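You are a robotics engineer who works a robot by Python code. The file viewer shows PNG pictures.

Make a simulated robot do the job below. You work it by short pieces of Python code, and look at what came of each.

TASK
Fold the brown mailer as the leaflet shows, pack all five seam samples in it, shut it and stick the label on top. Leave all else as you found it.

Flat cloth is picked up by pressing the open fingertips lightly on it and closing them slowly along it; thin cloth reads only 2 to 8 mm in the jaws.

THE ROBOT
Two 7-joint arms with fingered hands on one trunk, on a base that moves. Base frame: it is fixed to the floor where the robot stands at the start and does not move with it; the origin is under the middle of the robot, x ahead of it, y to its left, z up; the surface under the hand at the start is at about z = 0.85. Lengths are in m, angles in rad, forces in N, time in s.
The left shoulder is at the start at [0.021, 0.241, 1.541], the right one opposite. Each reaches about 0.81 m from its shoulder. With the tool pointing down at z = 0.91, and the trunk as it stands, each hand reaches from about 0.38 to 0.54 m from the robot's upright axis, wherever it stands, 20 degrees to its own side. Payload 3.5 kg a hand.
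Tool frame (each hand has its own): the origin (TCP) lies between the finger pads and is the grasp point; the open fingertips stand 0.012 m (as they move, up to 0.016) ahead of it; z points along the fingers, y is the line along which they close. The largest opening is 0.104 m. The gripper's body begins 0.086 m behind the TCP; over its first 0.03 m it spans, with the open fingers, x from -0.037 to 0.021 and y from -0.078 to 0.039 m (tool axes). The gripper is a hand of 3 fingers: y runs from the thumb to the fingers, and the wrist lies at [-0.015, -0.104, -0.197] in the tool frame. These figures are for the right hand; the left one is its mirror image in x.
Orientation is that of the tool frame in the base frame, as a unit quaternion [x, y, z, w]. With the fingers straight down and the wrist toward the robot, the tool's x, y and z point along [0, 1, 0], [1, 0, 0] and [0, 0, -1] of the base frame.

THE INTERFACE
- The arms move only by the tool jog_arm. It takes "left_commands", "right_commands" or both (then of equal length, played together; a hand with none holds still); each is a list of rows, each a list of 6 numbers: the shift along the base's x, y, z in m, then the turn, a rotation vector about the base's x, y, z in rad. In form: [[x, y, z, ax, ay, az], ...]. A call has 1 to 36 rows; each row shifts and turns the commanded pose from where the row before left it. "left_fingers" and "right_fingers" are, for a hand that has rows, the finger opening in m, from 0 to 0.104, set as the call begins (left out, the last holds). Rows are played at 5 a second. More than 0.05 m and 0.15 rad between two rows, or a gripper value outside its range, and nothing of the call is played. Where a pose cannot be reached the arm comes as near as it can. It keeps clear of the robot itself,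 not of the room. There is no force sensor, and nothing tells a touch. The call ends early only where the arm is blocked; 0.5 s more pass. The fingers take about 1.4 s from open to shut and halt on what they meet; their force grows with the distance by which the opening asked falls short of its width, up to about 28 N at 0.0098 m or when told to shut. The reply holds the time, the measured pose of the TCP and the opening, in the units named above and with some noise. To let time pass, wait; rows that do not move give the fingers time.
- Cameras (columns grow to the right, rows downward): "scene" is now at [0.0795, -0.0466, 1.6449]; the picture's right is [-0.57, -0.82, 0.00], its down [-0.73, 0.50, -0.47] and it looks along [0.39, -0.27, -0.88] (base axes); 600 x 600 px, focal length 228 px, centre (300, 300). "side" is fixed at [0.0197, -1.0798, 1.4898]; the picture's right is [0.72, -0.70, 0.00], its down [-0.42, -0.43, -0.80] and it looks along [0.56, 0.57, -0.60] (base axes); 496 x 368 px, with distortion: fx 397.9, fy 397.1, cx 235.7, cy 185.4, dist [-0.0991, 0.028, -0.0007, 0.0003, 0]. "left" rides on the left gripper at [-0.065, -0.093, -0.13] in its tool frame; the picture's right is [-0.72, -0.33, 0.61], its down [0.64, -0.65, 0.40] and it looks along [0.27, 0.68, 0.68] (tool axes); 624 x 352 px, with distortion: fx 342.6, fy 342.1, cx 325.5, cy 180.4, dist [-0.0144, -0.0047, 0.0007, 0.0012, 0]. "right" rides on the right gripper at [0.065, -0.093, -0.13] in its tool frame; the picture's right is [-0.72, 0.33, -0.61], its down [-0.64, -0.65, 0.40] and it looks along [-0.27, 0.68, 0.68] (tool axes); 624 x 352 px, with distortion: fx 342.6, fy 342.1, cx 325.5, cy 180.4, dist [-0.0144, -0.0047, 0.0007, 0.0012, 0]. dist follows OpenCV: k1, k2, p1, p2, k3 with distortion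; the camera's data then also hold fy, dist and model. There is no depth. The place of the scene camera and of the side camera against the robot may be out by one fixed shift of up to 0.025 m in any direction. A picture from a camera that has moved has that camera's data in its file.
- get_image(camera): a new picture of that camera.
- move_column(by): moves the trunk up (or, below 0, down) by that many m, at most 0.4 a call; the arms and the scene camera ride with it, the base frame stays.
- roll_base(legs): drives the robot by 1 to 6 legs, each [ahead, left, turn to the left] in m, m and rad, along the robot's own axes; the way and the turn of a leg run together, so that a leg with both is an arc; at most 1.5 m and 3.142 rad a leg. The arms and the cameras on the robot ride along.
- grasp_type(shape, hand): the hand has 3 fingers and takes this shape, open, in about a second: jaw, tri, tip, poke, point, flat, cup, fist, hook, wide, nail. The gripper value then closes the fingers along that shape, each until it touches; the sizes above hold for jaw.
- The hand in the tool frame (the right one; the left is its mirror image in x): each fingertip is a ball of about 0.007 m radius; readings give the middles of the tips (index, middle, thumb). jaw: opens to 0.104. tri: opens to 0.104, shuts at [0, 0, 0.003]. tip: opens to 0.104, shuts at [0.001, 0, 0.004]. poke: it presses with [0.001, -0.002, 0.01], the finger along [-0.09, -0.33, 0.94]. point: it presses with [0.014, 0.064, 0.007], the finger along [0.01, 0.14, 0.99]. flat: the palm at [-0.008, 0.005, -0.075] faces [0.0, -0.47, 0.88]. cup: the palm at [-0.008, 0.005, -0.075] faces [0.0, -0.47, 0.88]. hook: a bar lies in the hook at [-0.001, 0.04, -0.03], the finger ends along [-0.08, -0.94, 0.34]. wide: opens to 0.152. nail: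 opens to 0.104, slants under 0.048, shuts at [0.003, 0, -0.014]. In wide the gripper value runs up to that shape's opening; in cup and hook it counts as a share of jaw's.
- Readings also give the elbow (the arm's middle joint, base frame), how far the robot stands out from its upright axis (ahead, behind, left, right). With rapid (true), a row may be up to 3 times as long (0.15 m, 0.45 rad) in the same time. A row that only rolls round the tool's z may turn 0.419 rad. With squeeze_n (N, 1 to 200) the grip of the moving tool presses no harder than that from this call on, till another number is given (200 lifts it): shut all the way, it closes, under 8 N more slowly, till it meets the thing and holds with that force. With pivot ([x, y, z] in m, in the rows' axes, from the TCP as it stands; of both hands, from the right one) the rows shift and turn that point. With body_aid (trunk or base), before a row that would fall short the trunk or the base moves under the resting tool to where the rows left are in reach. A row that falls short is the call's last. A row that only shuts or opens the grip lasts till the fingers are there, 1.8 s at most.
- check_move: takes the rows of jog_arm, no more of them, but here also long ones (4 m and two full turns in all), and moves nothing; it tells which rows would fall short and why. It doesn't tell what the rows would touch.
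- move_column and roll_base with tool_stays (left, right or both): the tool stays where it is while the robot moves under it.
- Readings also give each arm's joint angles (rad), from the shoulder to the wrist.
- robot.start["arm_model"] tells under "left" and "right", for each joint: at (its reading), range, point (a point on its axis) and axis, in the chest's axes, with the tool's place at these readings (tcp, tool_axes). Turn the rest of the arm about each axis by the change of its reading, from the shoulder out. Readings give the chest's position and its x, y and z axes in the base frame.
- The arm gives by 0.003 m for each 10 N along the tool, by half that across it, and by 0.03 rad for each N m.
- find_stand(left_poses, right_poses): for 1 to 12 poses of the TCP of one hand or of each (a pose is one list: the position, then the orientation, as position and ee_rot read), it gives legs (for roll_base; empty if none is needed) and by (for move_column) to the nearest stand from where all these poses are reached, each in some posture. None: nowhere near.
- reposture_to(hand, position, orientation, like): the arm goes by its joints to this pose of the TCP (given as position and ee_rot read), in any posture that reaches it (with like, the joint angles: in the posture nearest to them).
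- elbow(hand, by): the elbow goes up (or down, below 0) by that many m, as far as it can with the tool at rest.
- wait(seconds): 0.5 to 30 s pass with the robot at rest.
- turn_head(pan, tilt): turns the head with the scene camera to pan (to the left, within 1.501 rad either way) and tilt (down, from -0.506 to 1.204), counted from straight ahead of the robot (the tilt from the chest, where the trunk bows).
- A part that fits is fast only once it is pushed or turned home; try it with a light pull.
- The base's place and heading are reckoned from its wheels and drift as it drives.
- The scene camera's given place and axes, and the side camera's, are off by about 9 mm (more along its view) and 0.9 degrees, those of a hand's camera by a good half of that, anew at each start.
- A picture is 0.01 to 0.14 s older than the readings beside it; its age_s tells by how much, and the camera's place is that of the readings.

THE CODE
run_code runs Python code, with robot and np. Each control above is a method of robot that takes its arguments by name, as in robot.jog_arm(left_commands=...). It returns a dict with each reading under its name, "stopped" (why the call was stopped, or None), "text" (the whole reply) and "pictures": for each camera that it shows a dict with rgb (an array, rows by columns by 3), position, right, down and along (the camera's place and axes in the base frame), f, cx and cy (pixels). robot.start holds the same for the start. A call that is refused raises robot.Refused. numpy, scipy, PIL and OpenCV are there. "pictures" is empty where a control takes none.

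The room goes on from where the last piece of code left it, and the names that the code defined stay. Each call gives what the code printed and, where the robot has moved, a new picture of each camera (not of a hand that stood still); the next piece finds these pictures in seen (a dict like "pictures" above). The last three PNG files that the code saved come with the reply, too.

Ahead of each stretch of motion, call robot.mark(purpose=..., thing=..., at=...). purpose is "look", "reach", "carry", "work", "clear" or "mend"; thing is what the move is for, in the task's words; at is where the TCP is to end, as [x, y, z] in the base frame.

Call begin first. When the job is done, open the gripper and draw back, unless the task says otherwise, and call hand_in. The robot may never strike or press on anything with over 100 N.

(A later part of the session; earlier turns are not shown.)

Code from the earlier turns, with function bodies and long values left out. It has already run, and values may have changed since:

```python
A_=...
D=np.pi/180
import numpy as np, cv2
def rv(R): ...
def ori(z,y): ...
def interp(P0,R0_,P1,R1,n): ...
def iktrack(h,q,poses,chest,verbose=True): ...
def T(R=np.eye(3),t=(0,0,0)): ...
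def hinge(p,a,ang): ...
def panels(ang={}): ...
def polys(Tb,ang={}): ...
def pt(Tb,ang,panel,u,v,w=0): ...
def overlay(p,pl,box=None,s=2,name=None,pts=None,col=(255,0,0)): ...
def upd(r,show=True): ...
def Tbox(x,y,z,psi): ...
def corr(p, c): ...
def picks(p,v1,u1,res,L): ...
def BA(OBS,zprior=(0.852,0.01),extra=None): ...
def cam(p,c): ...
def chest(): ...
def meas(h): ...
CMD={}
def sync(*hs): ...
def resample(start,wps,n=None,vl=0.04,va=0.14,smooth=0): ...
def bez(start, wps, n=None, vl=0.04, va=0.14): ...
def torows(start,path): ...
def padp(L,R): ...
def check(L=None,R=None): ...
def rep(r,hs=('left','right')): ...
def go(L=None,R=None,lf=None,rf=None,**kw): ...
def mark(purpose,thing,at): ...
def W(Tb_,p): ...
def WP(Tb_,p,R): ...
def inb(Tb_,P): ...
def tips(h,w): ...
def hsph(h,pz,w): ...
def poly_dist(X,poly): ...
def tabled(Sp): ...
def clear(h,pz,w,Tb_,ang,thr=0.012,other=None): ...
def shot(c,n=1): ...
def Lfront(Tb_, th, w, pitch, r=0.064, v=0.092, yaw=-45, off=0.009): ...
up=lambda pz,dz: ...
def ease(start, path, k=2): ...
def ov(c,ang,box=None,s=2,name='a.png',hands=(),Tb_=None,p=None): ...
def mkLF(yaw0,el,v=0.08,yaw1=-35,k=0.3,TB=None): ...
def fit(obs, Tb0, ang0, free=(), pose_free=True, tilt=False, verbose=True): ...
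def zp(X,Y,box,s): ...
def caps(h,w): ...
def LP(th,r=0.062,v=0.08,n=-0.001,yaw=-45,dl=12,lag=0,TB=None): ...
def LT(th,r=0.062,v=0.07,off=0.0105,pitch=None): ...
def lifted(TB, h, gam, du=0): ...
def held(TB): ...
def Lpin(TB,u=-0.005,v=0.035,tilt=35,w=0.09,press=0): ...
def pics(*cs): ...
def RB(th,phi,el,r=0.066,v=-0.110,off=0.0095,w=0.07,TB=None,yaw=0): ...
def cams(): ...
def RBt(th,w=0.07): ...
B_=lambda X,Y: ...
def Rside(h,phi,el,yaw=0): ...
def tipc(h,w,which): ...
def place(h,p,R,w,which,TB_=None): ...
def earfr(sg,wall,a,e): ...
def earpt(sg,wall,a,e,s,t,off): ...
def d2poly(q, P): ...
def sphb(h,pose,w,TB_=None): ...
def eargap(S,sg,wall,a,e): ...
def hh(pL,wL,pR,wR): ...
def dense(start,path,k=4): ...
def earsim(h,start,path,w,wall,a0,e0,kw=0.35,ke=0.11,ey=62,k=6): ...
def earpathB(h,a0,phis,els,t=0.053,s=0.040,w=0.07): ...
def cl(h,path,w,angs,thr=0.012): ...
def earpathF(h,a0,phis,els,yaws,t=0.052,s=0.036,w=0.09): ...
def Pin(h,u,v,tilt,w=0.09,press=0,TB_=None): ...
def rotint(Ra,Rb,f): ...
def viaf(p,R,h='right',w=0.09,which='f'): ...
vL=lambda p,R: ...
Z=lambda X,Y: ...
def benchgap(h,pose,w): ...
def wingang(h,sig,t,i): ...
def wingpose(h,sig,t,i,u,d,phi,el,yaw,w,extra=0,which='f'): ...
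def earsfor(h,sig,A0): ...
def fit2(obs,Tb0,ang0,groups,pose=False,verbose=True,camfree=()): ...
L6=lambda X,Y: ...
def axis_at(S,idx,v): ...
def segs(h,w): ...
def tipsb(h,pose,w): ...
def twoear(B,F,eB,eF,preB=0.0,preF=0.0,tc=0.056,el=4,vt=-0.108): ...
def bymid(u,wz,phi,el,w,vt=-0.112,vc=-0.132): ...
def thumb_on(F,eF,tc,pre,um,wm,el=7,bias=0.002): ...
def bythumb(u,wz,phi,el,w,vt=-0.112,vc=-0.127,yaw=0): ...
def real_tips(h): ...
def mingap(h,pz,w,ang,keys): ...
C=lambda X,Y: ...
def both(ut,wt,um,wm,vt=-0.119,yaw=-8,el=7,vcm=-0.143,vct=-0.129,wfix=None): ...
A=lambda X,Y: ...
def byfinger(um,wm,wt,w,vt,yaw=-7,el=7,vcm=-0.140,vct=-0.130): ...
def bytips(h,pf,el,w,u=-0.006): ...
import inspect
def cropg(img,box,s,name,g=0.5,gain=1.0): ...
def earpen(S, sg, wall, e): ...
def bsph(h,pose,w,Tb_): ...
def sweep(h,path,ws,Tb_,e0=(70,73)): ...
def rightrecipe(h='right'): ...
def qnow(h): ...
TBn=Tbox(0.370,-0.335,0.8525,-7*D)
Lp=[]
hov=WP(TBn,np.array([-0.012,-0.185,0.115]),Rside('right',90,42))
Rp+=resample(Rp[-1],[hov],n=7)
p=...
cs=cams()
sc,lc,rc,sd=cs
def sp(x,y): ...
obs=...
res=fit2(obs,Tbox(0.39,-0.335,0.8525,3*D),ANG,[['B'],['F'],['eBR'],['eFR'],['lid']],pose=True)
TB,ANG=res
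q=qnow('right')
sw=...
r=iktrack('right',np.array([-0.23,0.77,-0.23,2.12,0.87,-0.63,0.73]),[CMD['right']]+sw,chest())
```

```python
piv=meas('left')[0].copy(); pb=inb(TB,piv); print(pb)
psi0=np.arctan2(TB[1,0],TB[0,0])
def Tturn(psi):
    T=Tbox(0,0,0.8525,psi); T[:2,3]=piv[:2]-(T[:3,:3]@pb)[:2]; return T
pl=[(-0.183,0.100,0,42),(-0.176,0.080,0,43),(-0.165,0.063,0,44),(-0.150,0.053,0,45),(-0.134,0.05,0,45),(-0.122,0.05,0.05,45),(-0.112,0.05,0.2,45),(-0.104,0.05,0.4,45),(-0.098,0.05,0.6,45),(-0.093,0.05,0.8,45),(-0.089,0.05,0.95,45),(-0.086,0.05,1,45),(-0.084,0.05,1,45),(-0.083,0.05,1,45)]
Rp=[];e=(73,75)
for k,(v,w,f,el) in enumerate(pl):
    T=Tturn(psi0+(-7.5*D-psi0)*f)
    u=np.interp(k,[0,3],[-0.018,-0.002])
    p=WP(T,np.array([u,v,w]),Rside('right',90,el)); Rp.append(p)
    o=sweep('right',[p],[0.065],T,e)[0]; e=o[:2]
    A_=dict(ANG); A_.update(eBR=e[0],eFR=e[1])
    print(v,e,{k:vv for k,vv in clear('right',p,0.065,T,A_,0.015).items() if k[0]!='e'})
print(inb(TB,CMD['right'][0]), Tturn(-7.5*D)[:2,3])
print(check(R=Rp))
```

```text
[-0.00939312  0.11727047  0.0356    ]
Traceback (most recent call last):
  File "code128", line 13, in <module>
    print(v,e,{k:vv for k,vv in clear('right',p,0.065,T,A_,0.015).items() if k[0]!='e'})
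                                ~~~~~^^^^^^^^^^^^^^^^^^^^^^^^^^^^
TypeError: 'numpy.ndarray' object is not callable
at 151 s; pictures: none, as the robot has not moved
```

```python
print(type(clear))
import dis
def gl(f):
    s=set(f.__code__.co_names)
    for c in f.__code__.co_consts:
        if hasattr(c,'co_names'): s|=set(c.co_names)
    return {n:type(globals()[n]).__name__ for n in s if n in globals()}
for n,f in list(globals().items()):
    if inspect.isfunction(f) and f.__code__.co_filename.startswith('code'):
        g={k:v for k,v in gl(f).items() if v not in('function','module','builtin_function_or_method','type')}
        print(n,g)
```

```text
<class 'function'>
crop {}
grab {'robot': 'Robot'}
proj {}
ray {}
onz {}
ortho {}
rodr {}
fk {'T': 'ndarray', 'AM': 'dict'}
Rz {}
Rx {}
Ry {}
orthoF {}
pose {}
upd {'ST': 'dict'}
Tbox {'T': 'ndarray'}
corr {'T': 'ndarray'}
picks {'Rb': 'ndarray', 'O': 'ndarray'}
BA {'x': 'tuple', 'T': 'ndarray', 'CAMS': 'list', 'D': 'float', 'TIPOBS': 'list'}
cam {'CAL': 'dict'}
caps {}
Lfront {'BU': 'float', 'D': 'float'}
LF {'BU': 'float', 'D': 'float', 'Tb': 'ndarray', 'T': 'ndarray'}
up {}
mkLF {'BU': 'float', 'Tb': 'ndarray', 'T': 'ndarray', 'D': 'float'}
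ease {'T': 'ndarray'}
ov {'ST': 'dict', 'PICS': 'dict', 'Tb': 'ndarray'}
pics {'ST': 'dict', 'PICS': 'dict', 'STORE': 'list', 'robot': 'Robot'}
A {}
fit {'x': 'tuple', 'T': 'ndarray', 'D': 'float'}
zp {}
LP {'BU': 'float', 'D': 'float', 'Tb': 'ndarray'}
LT {'BU': 'float', 'D': 'float', 'Tb': 'ndarray'}
lifted {'BU': 'float', 'D': 'float', 'T': 'ndarray'}
held {'rel': 'ndarray'}
RB {'TBF': 'ndarray', 'BU': 'float', 'D': 'float'}
RBt {}
Lpin {'R0': 'ndarray', 'D': 'float'}
cams {'PICS': 'dict'}
B_ {}
C {}
Rside {'Mx': 'ndarray', 'D': 'float', 'Mv': 'ndarray'}
tipc {}
place {'TB': 'ndarray'}
earfr {'EV': 'float', 'BU': 'float', 'D': 'float'}
earpt {}
d2poly {}
sphb {'TB': 'ndarray'}
eargap {'EARP': 'ndarray'}
earsim {'SG': 'dict', 'D': 'float'}
hh {}
dense {'T': 'ndarray'}
earpathB {'SG': 'dict'}
cl {'ST': 'dict', 'TB': 'ndarray', 'CMD': 'dict'}
earpathF {'SG': 'dict'}
Pin {'Mx': 'ndarray', 'SG': 'dict', 'TB': 'ndarray', 'Mv': 'ndarray'}
rotint {'T': 'ndarray'}
viaf {'TB': 'ndarray'}
vL {}
sp {}
Z {}
benchgap {}
wingang {'SN': 'dict'}
wingpose {'T': 'ndarray', 'SG': 'dict', 'TB': 'ndarray', 'SN': 'dict'}
earsfor {'SN': 'dict'}
fit2 {'x': 'tuple', 'D': 'float', 'T': 'ndarray'}
L6 {}
axis_at {}
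twoear {'D': 'float', 'x': 'tuple', 'TB': 'ndarray'}
segs {'I3': 'tuple'}
tipsb {'TB': 'ndarray'}
bymid {'TB': 'ndarray'}
thumb_on {'x': 'tuple'}
bythumb {'TB': 'ndarray'}
real_tips {'ST': 'dict', 'TB': 'ndarray'}
mingap {'TB': 'ndarray'}
both {'x': 'tuple', 'TB': 'ndarray'}
byfinger {'x': 'tuple', 'TB': 'ndarray'}
bytips {'SG': 'dict'}
cropg {}
earpen {'D': 'float'}
bsph {}
sweep {'SG': 'dict'}
rightrecipe {'SG': 'dict', 'TB': 'ndarray'}
qnow {'ST': 'dict'}
Tturn {'piv': 'ndarray', 'pb': 'ndarray'}
gl {}
at 151 s; pictures: none, as the robot has not moved
```

```python
import os
print(clear.__code__.co_filename, os.listdir('.'))
for n,f in list(globals().items()):
    if inspect.isfunction(f) and not f.__code__.co_filename.startswith('code'):
        g={k:v for k,v in gl(f).items() if v not in('function','module','builtin_function_or_method','type')}
        print(n,f.__code__.co_filename,g)
```

```text
<string> ['now.json', '.link', 'r.png', 'sd.png', '.new', 'a.png', '.mark', 'c.png', 's.png', '.shown', 'l.png', 'lib2.py', 'printed.txt', 'pics', 'lib1.py', 'b.png']
rv <string> {}
rm <string> {}
unit <string> {}
ori <string> {}
ikstep <string> {'LIM': 'dict', 'T': 'ndarray'}
interp <string> {'T': 'ndarray'}
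iktrack <string> {'T': 'ndarray'}
hinge <string> {'T': 'ndarray'}
panels <string> {'TL': 'float', 'LL': 'float', 'BV': 'float', 'HW': 'float', 'EV': 'float', 'TS': 'float', 'HI': 'float', 'BU': 'float', 'LV': 'float', 'ANG0': 'dict', 'HS': 'float'}
polys <string> {'T': 'ndarray'}
pt <string> {}
overlay <string> {'PIXOFF': 'float'}
chest <string> {'T': 'ndarray', 'ST': 'dict'}
meas <string> {'ST': 'dict'}
sync <string> {'CMD': 'dict'}
resample <string> {'T': 'ndarray'}
bez <string> {'T': 'ndarray'}
torows <string> {'T': 'ndarray'}
padp <string> {}
check <string> {'robot': 'Robot', 'CMD': 'dict'}
rep <string> {'STD': 'set', 'ST': 'dict', 'CMD': 'dict', 'T': 'ndarray'}
go <string> {'PICS': 'dict', 'robot': 'Robot', 'CMD': 'dict'}
mark <string> {'robot': 'Robot'}
W <string> {}
WP <string> {}
inb <string> {'T': 'ndarray'}
tips <string> {}
hsph <string> {'T': 'ndarray'}
poly_dist <string> {}
tabled <string> {'ZT': 'float'}
clear <string> {}
shot <string> {}
at 151 s; pictures: none, as the robot has not moved
```

```python
import traceback
try:
    print(clear('right',p,0.065,T,A_,0.015))
except Exception: traceback.print_exc(); print(traceback.format_exc())
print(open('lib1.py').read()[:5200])
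```

```text
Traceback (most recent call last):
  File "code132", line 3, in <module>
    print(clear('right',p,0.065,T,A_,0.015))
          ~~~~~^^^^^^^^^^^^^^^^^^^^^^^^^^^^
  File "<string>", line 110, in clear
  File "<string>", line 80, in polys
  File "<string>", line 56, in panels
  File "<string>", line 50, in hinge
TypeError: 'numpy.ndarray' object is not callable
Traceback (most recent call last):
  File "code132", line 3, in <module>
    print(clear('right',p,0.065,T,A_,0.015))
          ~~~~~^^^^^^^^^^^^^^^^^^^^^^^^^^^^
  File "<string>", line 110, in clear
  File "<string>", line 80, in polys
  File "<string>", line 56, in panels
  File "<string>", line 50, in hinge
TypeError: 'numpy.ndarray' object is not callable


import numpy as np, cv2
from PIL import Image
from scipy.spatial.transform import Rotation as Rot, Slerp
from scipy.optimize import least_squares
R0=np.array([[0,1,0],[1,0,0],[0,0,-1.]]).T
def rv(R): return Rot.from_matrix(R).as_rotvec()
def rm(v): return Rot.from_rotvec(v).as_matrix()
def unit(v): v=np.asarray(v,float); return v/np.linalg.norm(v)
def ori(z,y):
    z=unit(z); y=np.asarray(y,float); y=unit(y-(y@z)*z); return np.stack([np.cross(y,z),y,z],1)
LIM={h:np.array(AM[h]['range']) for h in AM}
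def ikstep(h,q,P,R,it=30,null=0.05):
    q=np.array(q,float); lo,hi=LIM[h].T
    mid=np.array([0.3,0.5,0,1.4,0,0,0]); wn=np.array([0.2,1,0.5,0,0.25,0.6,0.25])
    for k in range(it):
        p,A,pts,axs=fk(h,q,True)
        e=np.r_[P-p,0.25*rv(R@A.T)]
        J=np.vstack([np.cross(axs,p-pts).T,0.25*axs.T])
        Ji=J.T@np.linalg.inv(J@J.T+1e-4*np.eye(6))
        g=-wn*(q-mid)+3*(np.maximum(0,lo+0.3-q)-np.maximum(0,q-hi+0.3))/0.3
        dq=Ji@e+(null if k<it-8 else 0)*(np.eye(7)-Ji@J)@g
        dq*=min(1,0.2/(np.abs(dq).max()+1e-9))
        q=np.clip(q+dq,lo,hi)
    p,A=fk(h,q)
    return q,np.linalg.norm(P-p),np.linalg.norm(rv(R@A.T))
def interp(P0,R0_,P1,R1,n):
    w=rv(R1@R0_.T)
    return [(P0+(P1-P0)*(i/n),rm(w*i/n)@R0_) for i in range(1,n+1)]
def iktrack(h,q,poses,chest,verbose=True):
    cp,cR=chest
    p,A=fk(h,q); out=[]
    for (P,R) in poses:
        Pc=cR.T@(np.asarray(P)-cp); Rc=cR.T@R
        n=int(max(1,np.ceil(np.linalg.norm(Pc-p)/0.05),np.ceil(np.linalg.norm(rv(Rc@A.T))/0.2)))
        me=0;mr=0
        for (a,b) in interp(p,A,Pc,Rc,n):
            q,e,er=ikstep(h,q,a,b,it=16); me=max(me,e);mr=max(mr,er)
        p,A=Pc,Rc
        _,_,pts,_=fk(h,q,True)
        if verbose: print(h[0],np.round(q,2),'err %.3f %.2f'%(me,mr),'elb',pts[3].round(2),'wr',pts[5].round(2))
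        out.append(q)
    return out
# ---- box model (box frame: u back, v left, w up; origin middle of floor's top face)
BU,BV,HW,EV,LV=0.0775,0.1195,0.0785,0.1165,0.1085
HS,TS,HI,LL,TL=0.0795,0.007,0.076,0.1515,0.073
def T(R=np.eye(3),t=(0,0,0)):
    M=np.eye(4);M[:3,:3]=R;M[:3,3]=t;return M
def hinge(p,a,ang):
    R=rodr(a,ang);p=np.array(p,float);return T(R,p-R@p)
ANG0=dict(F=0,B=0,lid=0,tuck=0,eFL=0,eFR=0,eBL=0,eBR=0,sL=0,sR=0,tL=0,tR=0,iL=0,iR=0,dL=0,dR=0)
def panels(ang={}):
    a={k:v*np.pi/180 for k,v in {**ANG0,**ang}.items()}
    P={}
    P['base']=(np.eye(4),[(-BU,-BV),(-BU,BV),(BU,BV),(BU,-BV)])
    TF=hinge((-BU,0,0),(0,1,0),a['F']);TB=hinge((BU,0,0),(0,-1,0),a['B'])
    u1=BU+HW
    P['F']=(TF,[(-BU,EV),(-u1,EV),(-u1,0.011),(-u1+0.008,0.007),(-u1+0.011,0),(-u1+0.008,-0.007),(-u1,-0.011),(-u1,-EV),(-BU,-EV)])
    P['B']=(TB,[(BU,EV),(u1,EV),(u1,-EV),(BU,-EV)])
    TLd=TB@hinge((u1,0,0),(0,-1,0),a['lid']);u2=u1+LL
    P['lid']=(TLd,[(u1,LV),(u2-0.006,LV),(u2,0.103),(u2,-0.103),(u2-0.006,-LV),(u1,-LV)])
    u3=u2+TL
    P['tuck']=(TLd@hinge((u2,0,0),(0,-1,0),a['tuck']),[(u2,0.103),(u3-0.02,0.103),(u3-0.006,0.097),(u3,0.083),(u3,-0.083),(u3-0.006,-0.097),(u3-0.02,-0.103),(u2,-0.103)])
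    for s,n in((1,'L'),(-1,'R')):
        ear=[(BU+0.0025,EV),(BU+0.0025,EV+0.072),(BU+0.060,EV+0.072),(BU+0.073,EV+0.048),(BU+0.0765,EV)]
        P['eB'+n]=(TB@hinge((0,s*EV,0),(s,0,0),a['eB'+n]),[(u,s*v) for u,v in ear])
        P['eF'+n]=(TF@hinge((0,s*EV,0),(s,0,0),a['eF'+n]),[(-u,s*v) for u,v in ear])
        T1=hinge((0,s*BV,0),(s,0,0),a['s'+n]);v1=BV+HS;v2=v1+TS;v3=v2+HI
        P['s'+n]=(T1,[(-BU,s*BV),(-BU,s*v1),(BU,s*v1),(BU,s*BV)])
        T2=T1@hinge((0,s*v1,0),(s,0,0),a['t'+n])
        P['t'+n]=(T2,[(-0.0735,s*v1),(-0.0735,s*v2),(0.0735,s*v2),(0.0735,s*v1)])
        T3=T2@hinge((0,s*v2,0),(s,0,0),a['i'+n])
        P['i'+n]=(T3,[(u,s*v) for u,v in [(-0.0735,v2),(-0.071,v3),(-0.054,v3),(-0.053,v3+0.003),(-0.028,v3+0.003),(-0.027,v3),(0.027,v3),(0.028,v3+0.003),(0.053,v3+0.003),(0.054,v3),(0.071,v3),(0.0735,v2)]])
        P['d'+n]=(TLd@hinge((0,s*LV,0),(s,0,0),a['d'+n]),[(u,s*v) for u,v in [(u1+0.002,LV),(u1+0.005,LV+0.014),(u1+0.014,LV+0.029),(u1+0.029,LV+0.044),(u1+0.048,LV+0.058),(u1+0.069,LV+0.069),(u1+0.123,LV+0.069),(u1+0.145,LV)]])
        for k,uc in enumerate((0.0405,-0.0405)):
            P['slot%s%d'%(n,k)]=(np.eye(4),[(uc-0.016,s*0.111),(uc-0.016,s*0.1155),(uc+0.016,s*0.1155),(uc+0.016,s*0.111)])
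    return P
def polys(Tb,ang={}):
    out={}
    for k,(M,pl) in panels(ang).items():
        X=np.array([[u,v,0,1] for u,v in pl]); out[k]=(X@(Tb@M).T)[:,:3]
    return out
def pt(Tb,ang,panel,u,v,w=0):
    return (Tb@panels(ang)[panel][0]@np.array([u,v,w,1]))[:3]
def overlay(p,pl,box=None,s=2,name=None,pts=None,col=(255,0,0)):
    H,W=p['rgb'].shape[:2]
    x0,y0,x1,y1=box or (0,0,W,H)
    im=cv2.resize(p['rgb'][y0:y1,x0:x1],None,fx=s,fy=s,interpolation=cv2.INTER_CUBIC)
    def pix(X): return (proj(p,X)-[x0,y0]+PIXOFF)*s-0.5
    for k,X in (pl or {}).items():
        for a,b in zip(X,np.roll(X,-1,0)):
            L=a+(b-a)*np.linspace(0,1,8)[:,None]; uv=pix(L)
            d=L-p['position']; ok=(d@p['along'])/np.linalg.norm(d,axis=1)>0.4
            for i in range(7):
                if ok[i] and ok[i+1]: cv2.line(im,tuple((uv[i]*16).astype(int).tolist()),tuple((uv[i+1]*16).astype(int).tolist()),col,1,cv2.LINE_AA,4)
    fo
at 151 s; pictures: none, as the robot has not moved
```

```python
def T(R=np.eye(3),t=(0,0,0)):
    M=np.eye(4);M[:3,:3]=R;M[:3,3]=t;return M
def plan_sweep():
    pl=[(-0.183,0.100,0,42),(-0.176,0.080,0,43),(-0.165,0.063,0,44),(-0.150,0.053,0,45),(-0.134,0.05,0,45),(-0.122,0.05,0.05,45),(-0.112,0.05,0.2,45),(-0.104,0.05,0.4,45),(-0.098,0.05,0.6,45),(-0.093,0.05,0.8,45),(-0.089,0.05,0.95,45),(-0.086,0.05,1,45),(-0.084,0.05,1,45),(-0.083,0.05,1,45)]
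    Rp=[];e=(73,75)
    for k,(v,w,f,el) in enumerate(pl):
        Tt=Tturn(psi0+(-7.5*D-psi0)*f)
        u=np.interp(k,[0,3],[-0.04,-0.002])
        yaw=np.interp(k,[0,3],[6,0])
        p=WP(Tt,np.array([u,v,w]),Rside('right',90,el,yaw*YS)); Rp.append(p)
        o=sweep('right',[p],[0.065],Tt,e)[0]; e=o[:2]
        A_=dict(ANG); A_.update(eBR=e[0],eFR=e[1])
        print(v,e,{k:vv for k,vv in clear('right',p,0.065,Tt,A_,0.015).items() if k[0]!='e'})
    return Rp
print(inb(TB,CMD['right'][0]), Tturn(-7.5*D)[:2,3])
for YS in (1,-1): print(YS,np.linalg.norm(rv(TB[:3,:3]@Rside('right',90,42,8.5*YS)@CMD['right'][1].T)))
```

```text
[-0.05653593 -0.17925462  0.115     ] [ 0.36890589 -0.33699325]
1 0.2967333811431735
-1 2.7408304137454766e-05
at 151 s; pictures: none, as the robot has not moved
```

```python
YS=-1
Rp=plan_sweep()
print(check(R=Rp))
```

```text
-0.183 (73, 75) {}
-0.176 (73, 75) {}
-0.165 (73, 75) {}
-0.15 (73, 75) {}
-0.134 (87.5, 80.0) {}
-0.122 (105.0, 100.0) {}
-0.112 (119.0, 116.5) {}
-0.104 (128.5, 128.0) {}
-0.098 (134.0, 135.0) {}
-0.093 (138.5, 140.0) {}
-0.089 (141.5, 143.0) {}
-0.086 (143.5, 145.5) {}
-0.084 (144.5, 147.0) {}
-0.083 (145.0, 147.5) {}
check(14 rows/1): every row is in reach
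True
at 151 s; pictures: scene, side
```

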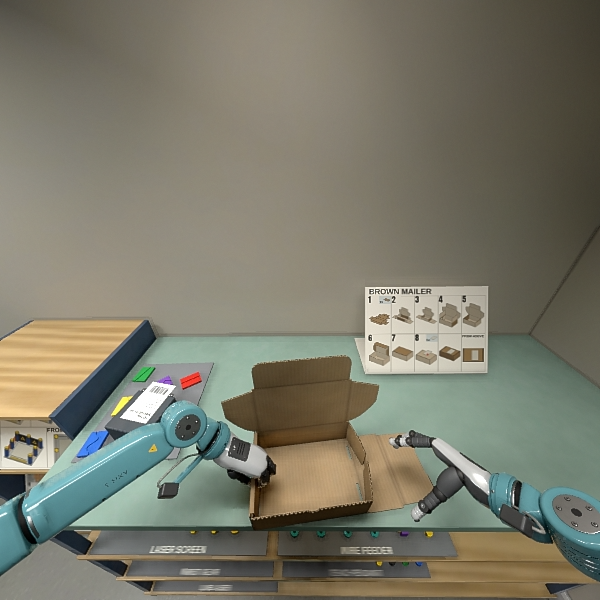

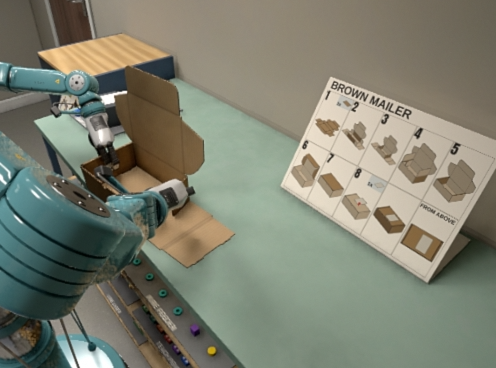

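```python
mark('work','right ears of the mailer',Rp[-1][0])
go(R=Rp,rf=0.065,squeeze_n=10)
TB=Tturn(-7.5*D); ANG.update(eBR=145,eFR=147)
pics('scene','left','right','side')
ov('scene',ANG,(220,330,450,600),4.2,'s.png',(),TB)
ov('left',ANG,None,2,'l.png',(),TB)
ov('right',ANG,None,2,'r.png',(),TB)
```

```text
r P [ 0.357  -0.4221  0.9006] err mm [ 0.9 -3.1 -1.9] rot [-0.001  0.001 -0.001] w 0.0632 q [ 0.96  0.88 -1.94  1.94  2.57  0.58 -0.4 ] 
    tips [[0.0064, 0.0383, 0.0047], [-0.0116, 0.0391, 0.0039], [0.0, -0.0381, 0.0035]]
 t 154.5 chest z 1.3352 stopped None {"right joints allow a turn about the tool's z of": [0.175, -0.349]}
at 154 s; pictures: scene, right, side, s.png, l.png, r.png
```

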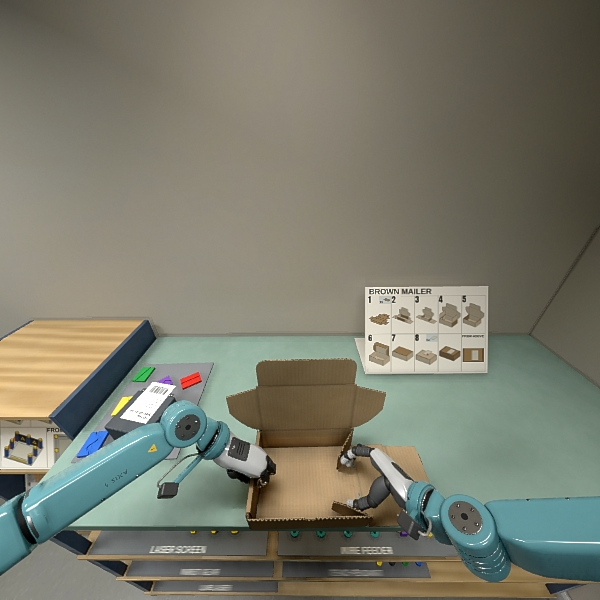

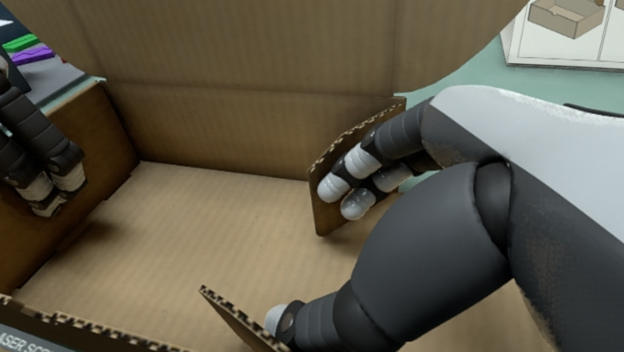

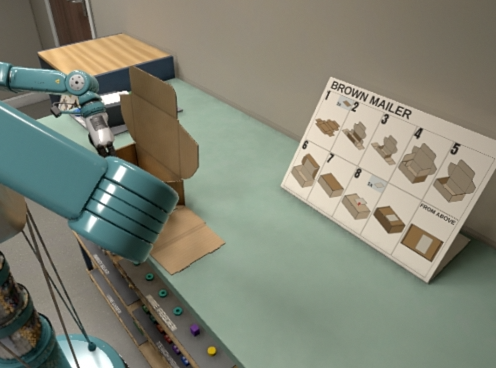

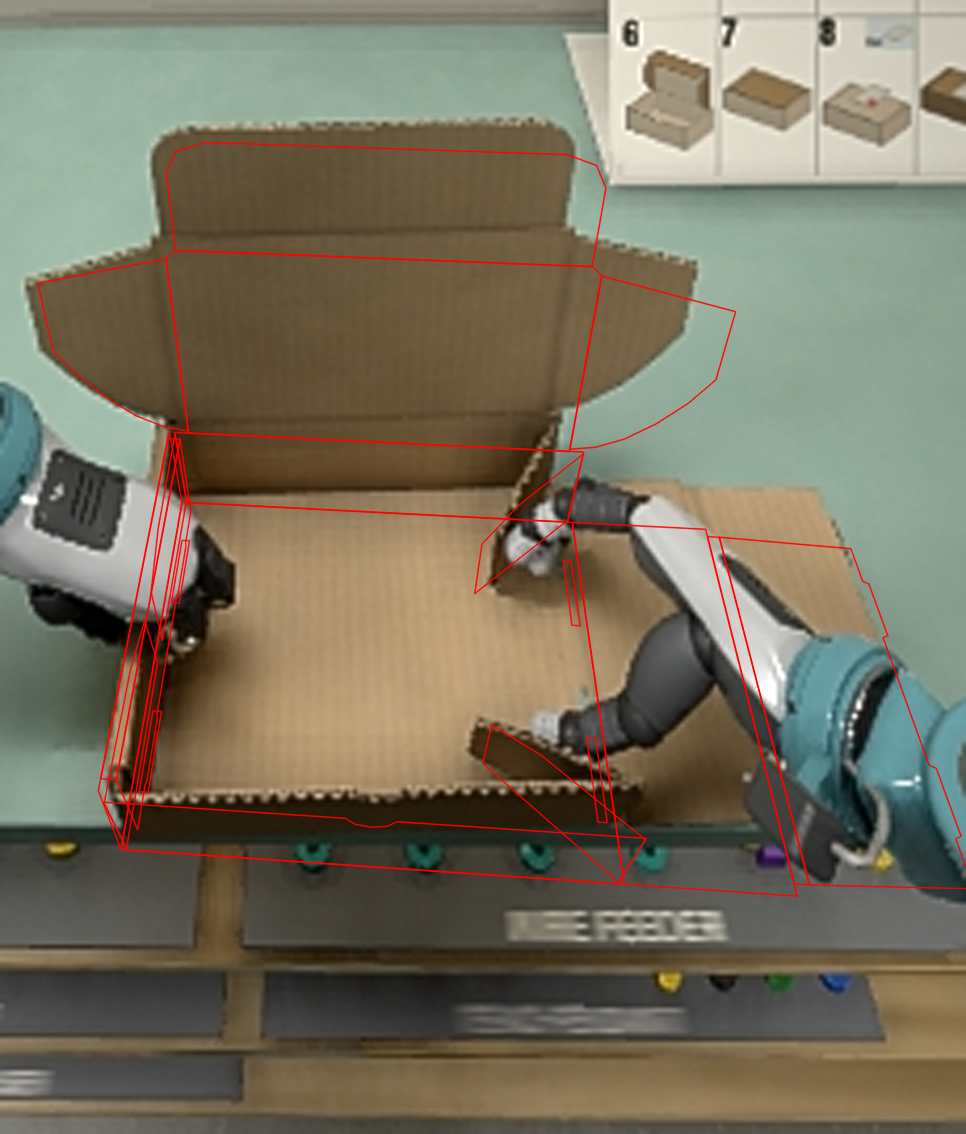

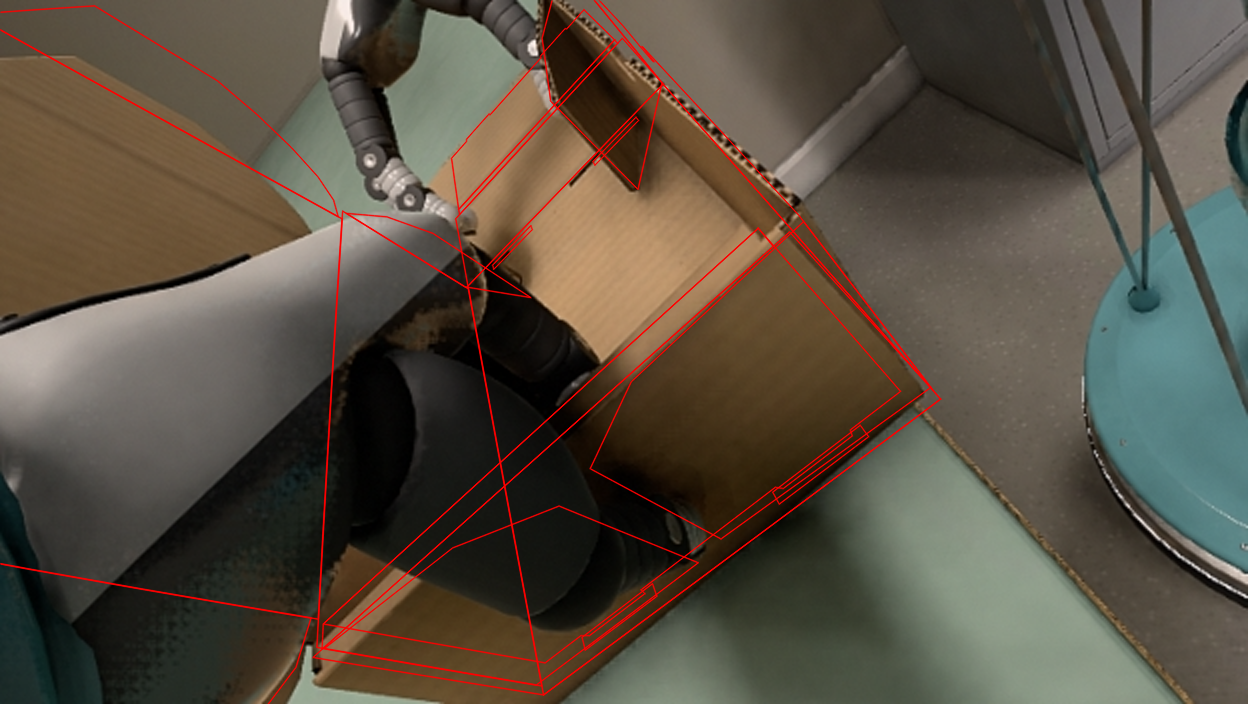

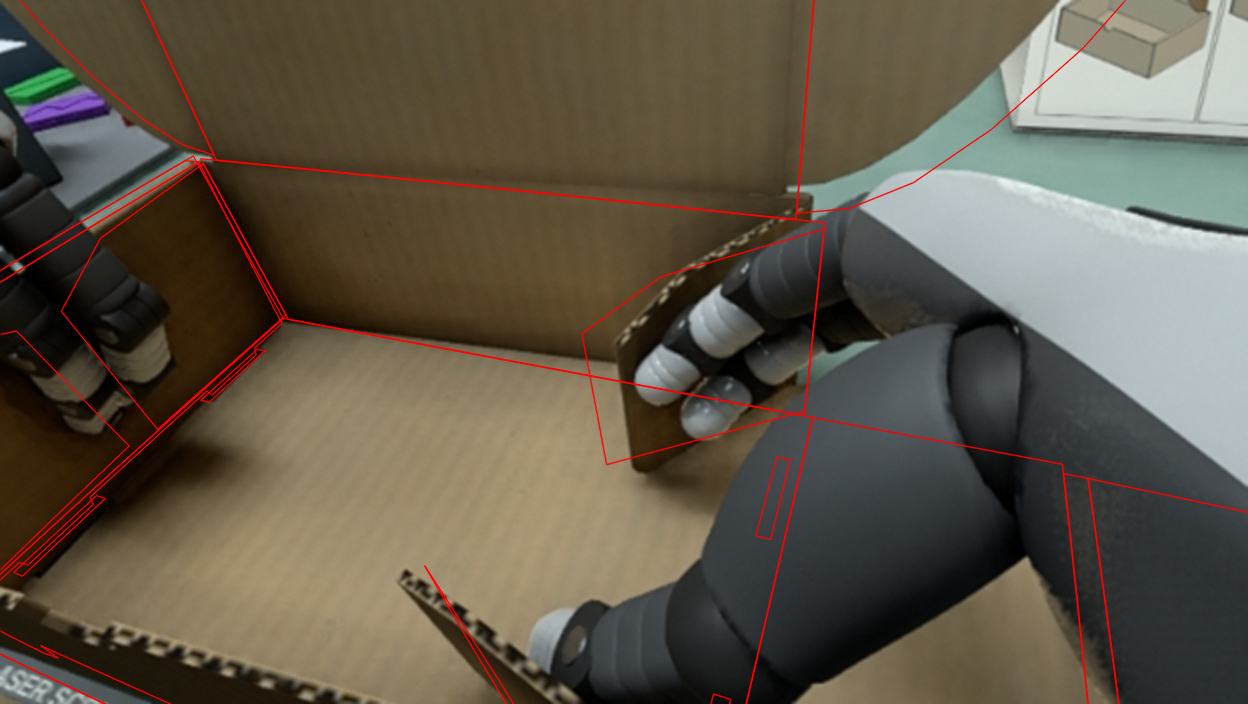

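```python
sc,lc,rc,sd=cams()
obs=[(sc,sp(562,412),'B',(0.156,-0.1165)),(sc,sp(697,263),'dR',(0.279,-0.1775)),(sc,sp(27,283),'dL',(0.279,0.1775)),(sc,sp(117,800),'F',(-0.156,0.1165)),(sc,sp(641,790),'F',(-0.156,-0.1165)),
     (sc,sp(817,490),'iR',(0.071,-0.282)),(sc,sp(495,592),'eBR',(0.08,-0.1885)),(sc,sp(482,720),'eFR',(-0.1375,-0.1885)),
     (rc,Z(811,196),'B',(0.156,-0.1165)),(rc,Z(636,473),'eBR',(0.08,-0.1885)),(rc,Z(618,345),'eBR',(0.1375,-0.1885)),(rc,Z(403,573),'eFR',(-0.1375,-0.1885)),
     (lc,Z(798,205),'F',(-0.156,0.1165)),(lc,Z(638,190),'eFR',(-0.08,-0.1885)),(lc,Z(553,105),'eFR',(-0.1375,-0.1885)),(lc,Z(570,185),'base',(-0.0245,-0.113))]
res=fit2(obs,Tturn(-4.5*D),ANG,[['B'],['F'],['eBR'],['eFR'],['lid']],pose=True)
TB,ANG=res
print(real_tips('right'),real_tips('left'))
print(sweep('right',[meas('right')],[0.063],TB,(100,100)))
```

```text
pos [ 0.3788 -0.337   0.8525] yaw -3.5 {"['B']": 90.9, "['F']": 85.7, "['eBR']": 128.8, "['eFR']": 158.6, "['lid']": -7.2} cam [] res [2.6 1.7 1.2 1.3 1.5 1.4 0.9 1.9 2.4 0.4 0.6 3.5 4.3 2.  1.9 0.9]
[[ 0.0222 -0.0812  0.0493]
 [ 0.0221 -0.0945  0.0371]
 [-0.0544 -0.0812  0.0456]] [[-0.0122  0.1071  0.0353]
 [ 0.0008  0.1058  0.0356]
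 [-0.0082  0.125   0.0365]]
[(130.5, 170.5, [(np.float64(0.00025101660091995264), np.float64(0.06351886111748936), np.float64(0.04923982505518332)), (np.float64(0.00016402714098248433), np.float64(0.024965586365117542), np.float64(0.058609124131817625))])]
at 154 s; pictures: none, as the robot has not moved
```

```python
def earforced(h,pose_,w,Tb_,ang,key,e0=100):
    S=hsph(h,pose_,w); a=dict(ang)
    for e in np.arange(179,e0,-0.5):
        a[key]=e
        d=(poly_dist(S[:,:3],polys(Tb_,a)[key])-S[:,3]).min()
        if d<0.0025: return e
    return e0
mp=meas('right')
print(inb(TB,mp[0]),inb(TB,CMD['right'][0]))
print([earforced('right',mp,0.063,TB,ANG,k) for k in('eBR','eFR')])
for u,v,w in [(-0.004,-0.083,0.065),(-0.003,-0.080,0.08),(-0.002,-0.078,0.083),(-0.002,-0.075,0.08),(0.0,-0.075,0.085)]:
    p=WP(TB,np.array([u,v,0.05]),Rside('right',90,45))
    print(u,v,w,[earforced('right',p,w,TB,dict(ANG,B=88,F=86),k) for k in('eBR','eFR')],{k:vv for k,vv in clear('right',p,w,TB,ANG,0.012).items() if k[0]!='e'})
```

```text
[-0.01652398 -0.08632793  0.0481    ] [-0.01762318 -0.08331223  0.05      ]
[np.float64(131.0), np.float64(161.0)]
-0.004 -0.083 0.065 [np.float64(142.0), np.float64(146.0)] {}
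-0.003 -0.08 0.08 [np.float64(150.5), np.float64(154.5)] {}
-0.002 -0.078 0.083 [np.float64(153.5), np.float64(156.0)] {'B': '10(y58,z-37)'}
-0.002 -0.075 0.08 [np.float64(153.5), np.float64(155.5)] {'B': '11(y58,z-37)'}
0.0 -0.075 0.085 [np.float64(158.0), np.float64(156.0)] {'B': '8(y59,z-37)', 'lid': '10(y59,z-37)', 'dR': '11(y59,z-37)'}
at 154 s; pictures: none, as the robot has not moved
```

```python
Rr=Rside('right',90,45)
p1=[WP(TB,np.array([u,v,0.05]),Rr) for u,v in [(-0.010,-0.081),(-0.003,-0.078)]]
p2=[WP(TB,np.array([u,v,0.05]),Rr) for u,v in [(0.000,-0.075),(0.002,-0.073),(0.002,-0.073)]]
if check(R=p1+p2):
    mark('work','right ears of the mailer',p2[-1][0])
    go(R=p1) and go(R=p2,rf=0.085)
    pics('scene','left','right','side')
    ANG.update(eBR=160,eFR=155)
    ov('scene',ANG,(220,330,450,600),4.2,'s.png',(),TB)
    ov('left',ANG,None,2,'l.png',(),TB)
    ov('right',ANG,None,2,'r.png',(),TB)
```

```text
check(5 rows/1): every row is in reach
 r P [ 0.3708 -0.4172  0.9021] err mm [-0.2 -2.6 -0.4] rot [-0.001  0.001  0.001] w 0.0648 q [ 1.01  0.86 -1.94  1.87  2.58  0.47 -0.4 ] 
    tips [[0.0064, 0.0383, 0.0047], [-0.0116, 0.0391, 0.0039], [-0.0001, -0.0398, 0.003]]
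 t 155.2 chest z 1.3352 stopped None {"right joints allow a turn about the tool's z of": [0.175, -0.175]}
 r P [ 0.3757 -0.4115  0.9017] err mm [-0.6 -1.6 -0.8] rot [ 0.     0.001 -0.002] w 0.0854 q [ 1.02  0.84 -1.94  1.86  2.6   0.48 -0.41] 
    tips [[0.0059, 0.05, 0.0045], [-0.0111, 0.0487, 0.004], [0.0002, -0.0521, 0.0024]]
 t 156.2 chest z 1.3352 stopped None {"right joints allow a turn about the tool's z of": [0.175, -0.175]}
at 156 s; pictures: scene, right, side, s.png, l.png, r.png
```

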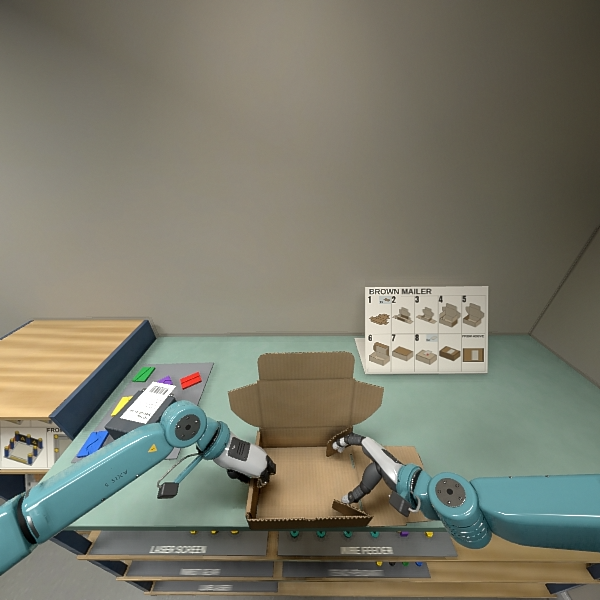

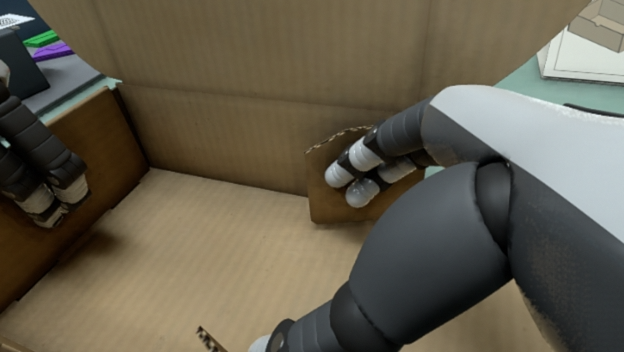

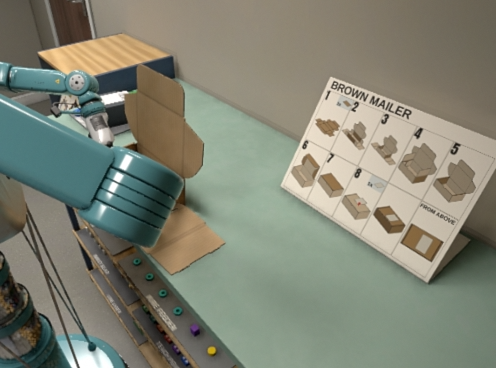

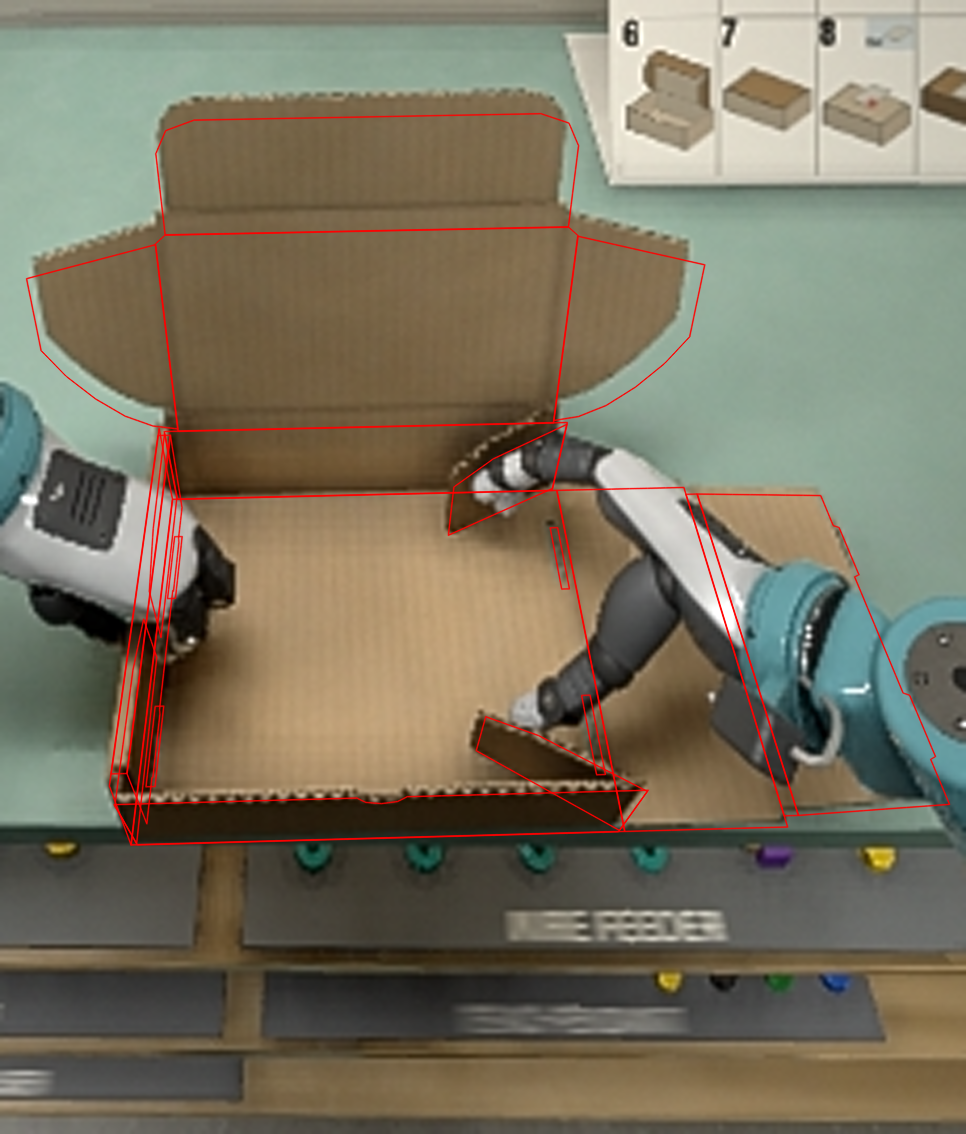

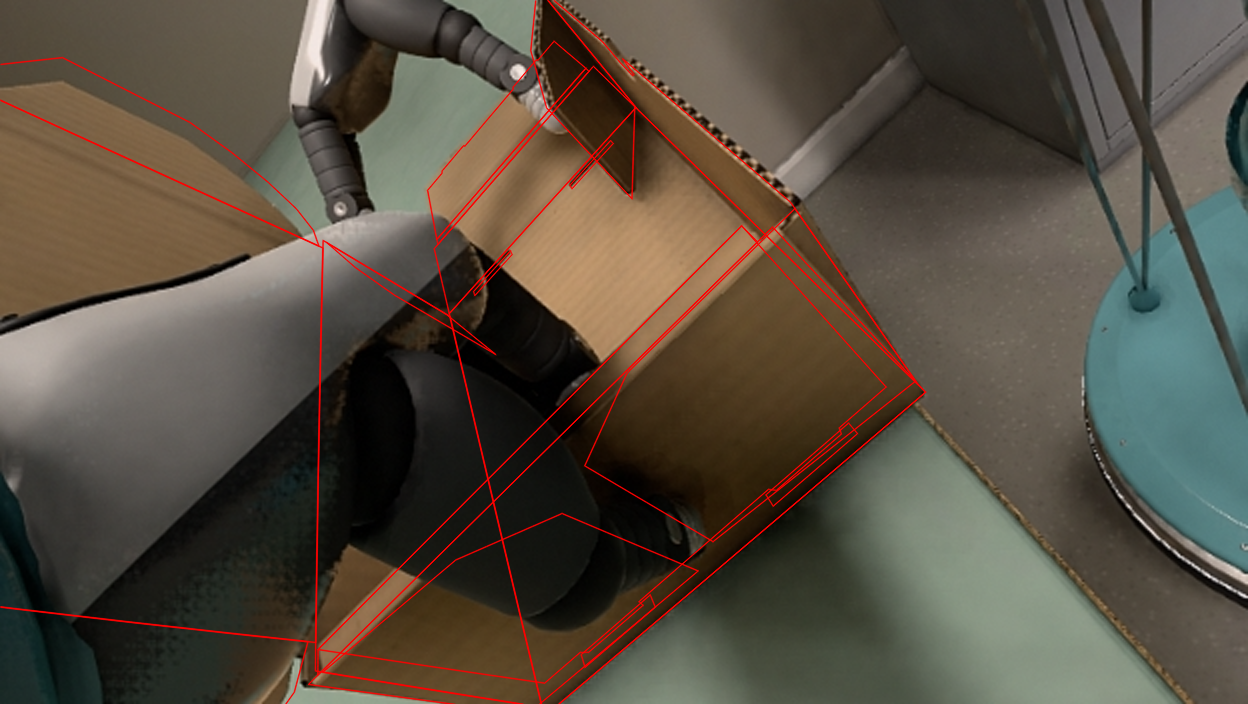

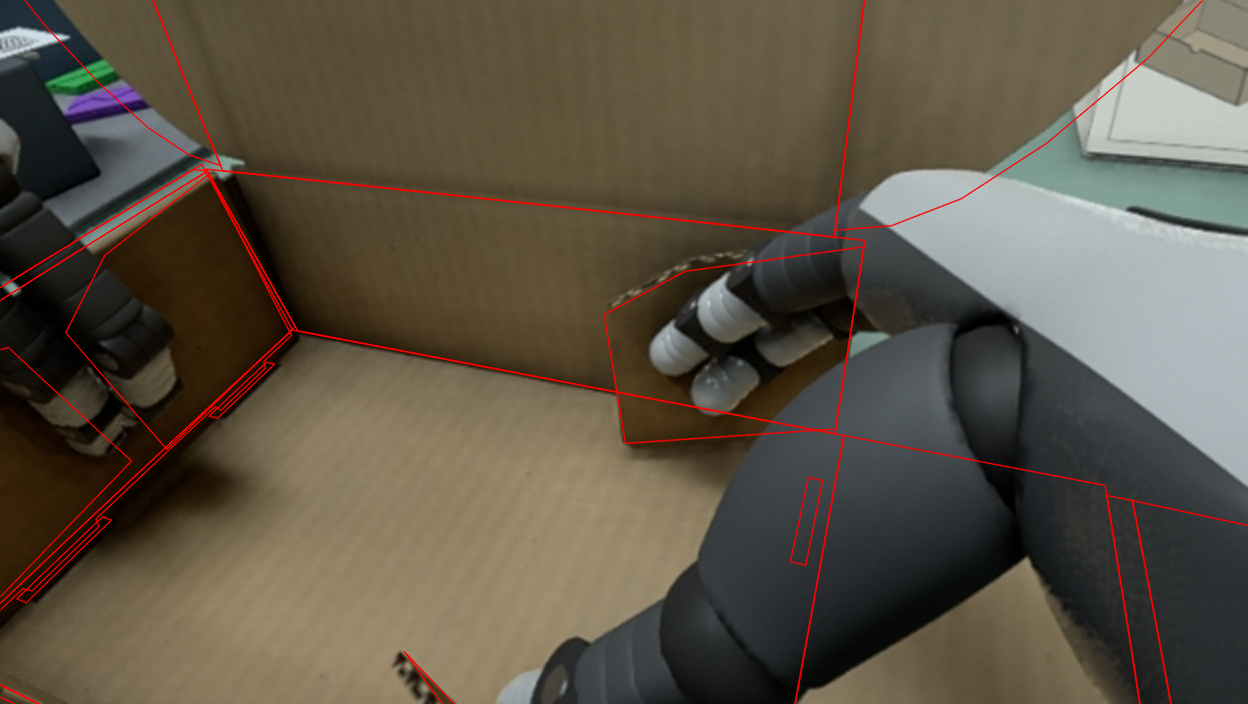

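```python
TBn=Tbox(0.3695,-0.336,0.8525,-7.3*D)
TB_keep=TB; TB=TBn
PR=rightrecipe(); TB=TB_keep
P0=PR[0]
pre=(P0[0]+TBn[:3,:3]@np.array([-0.04,-0.01,0.0]),P0[1])
preup=(pre[0]+np.array([-0.005,0,0.045]),rotint(P0[1],TBn[:3,:3]@Rside('right',90,30,-15),0.25))
out1=[WP(TB,np.array([u,v,w]),Rr) for u,v,w in [(0.001,-0.085,0.055),(0.0,-0.105,0.062),(-0.002,-0.13,0.07),(-0.006,-0.158,0.075)]]
mid=WP(TB,np.array([-0.05,-0.215,0.075]),Rside('right',89,32,-14))
out2=bez(out1[-1],[WP(TB,np.array([-0.012,-0.19,0.078]),Rside('right',90,42,-2)),mid],vl=0.035,va=0.12)
out3=bez(mid,[(preup[0]+np.array([0,0,0.02]),preup[1]),pre],vl=0.035,va=0.13)
A0=dict(ANG,B=85,F=85,eBR=90,eFR=90)
for p in out1+out2+out3: print(np.round(inb(TB,p[0]),3),clear('right',p,0.07,TB,A0,0.012),clear('right',p,0.07,TBn,A0,0.012))
print(check(R=out1+out2+out3+[P0]+dense(P0,PR[1:14],2)[:14]))
```

```text
[ 0.001 -0.085  0.055] {'eBR': '-7(y55,z-31)', 'eFR': '-2(y-44,z-38)'} {'B': '0(y56,z-36)', 'lid': '3(y56,z-36)', 'eBR': '-7(y53,z-41)', 'eFR': '-1(y-44,z-32)', 'dR': '4(y56,z-36)'}
[-0.    -0.105  0.062] {'eBR': '-6(y48,z-6)', 'eFR': '-8(y-46,z-15)'} {'B': '5(y52,z-15)', 'lid': '11(y47,z-20)', 'eBR': '-7(y51,z-10)', 'eFR': '-7(y-46,z-15)', 'dR': '5(y56,z-36)'}
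[-0.002 -0.13   0.07 ] {'eBR': '0(y41,z4)', 'eFR': '3(y-42,z2)'} {'eBR': '-3(y41,z4)', 'eFR': '6(y-42,z2)'}
[-0.006 -0.158  0.075] {} {}
[-0.019 -0.187  0.076] {} {}
[-0.034 -0.203  0.076] {} {}
[-0.05  -0.215  0.075] {} {}
[-0.076 -0.217  0.069] {} {}
[-0.1   -0.218  0.061] {} {}
[-0.123 -0.219  0.05 ] {} {}
[-0.143 -0.221  0.036] {} {}
[-0.159 -0.221  0.016] {} {}
[-0.165 -0.222 -0.016] {} {}
check(28 rows/1): every row is in reach
True
at 156 s; pictures: scene, side
```

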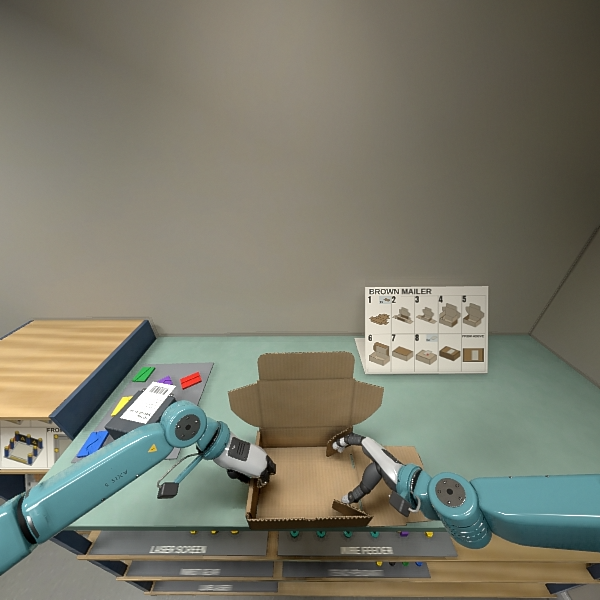

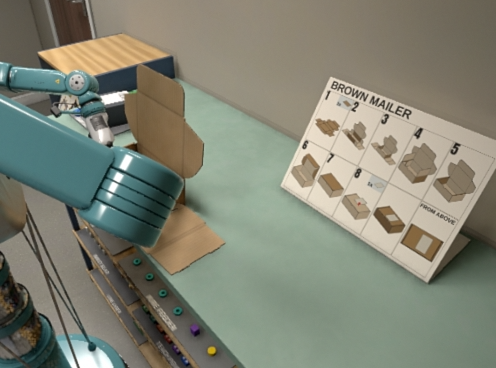

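```python
mark('clear','right ears of the mailer',mid[0])
go(R=out1+out2,rf=0.07)
pics('scene','left','right','side')
ANG.update(B=85,eBR=90,eFR=90,lid=-5)
ov('scene',ANG,(220,330,450,600),4.2,'s.png',(),TB)
ov('left',ANG,None,2,'l.png',(),TB)
ov('right',ANG,None,2,'r.png',(),TB)
```

```text
r P [ 0.3157 -0.5503  0.9272] err mm [ 0.1 -1.8 -0.3] rot [ 0.002  0.004 -0.   ] w 0.0701 q [ 0.43  1.27 -1.46  1.93  1.64  0.45  0.52] 
    tips [[0.0064, 0.0419, 0.004], [-0.0114, 0.0421, 0.0037], [0.0001, -0.0439, 0.0034]]
 t 158.1 chest z 1.3349 stopped None {"right joints allow a turn about the tool's z of": [0.175, -5.411]}
at 158 s; pictures: scene, right, side, s.png, l.png, r.png
```

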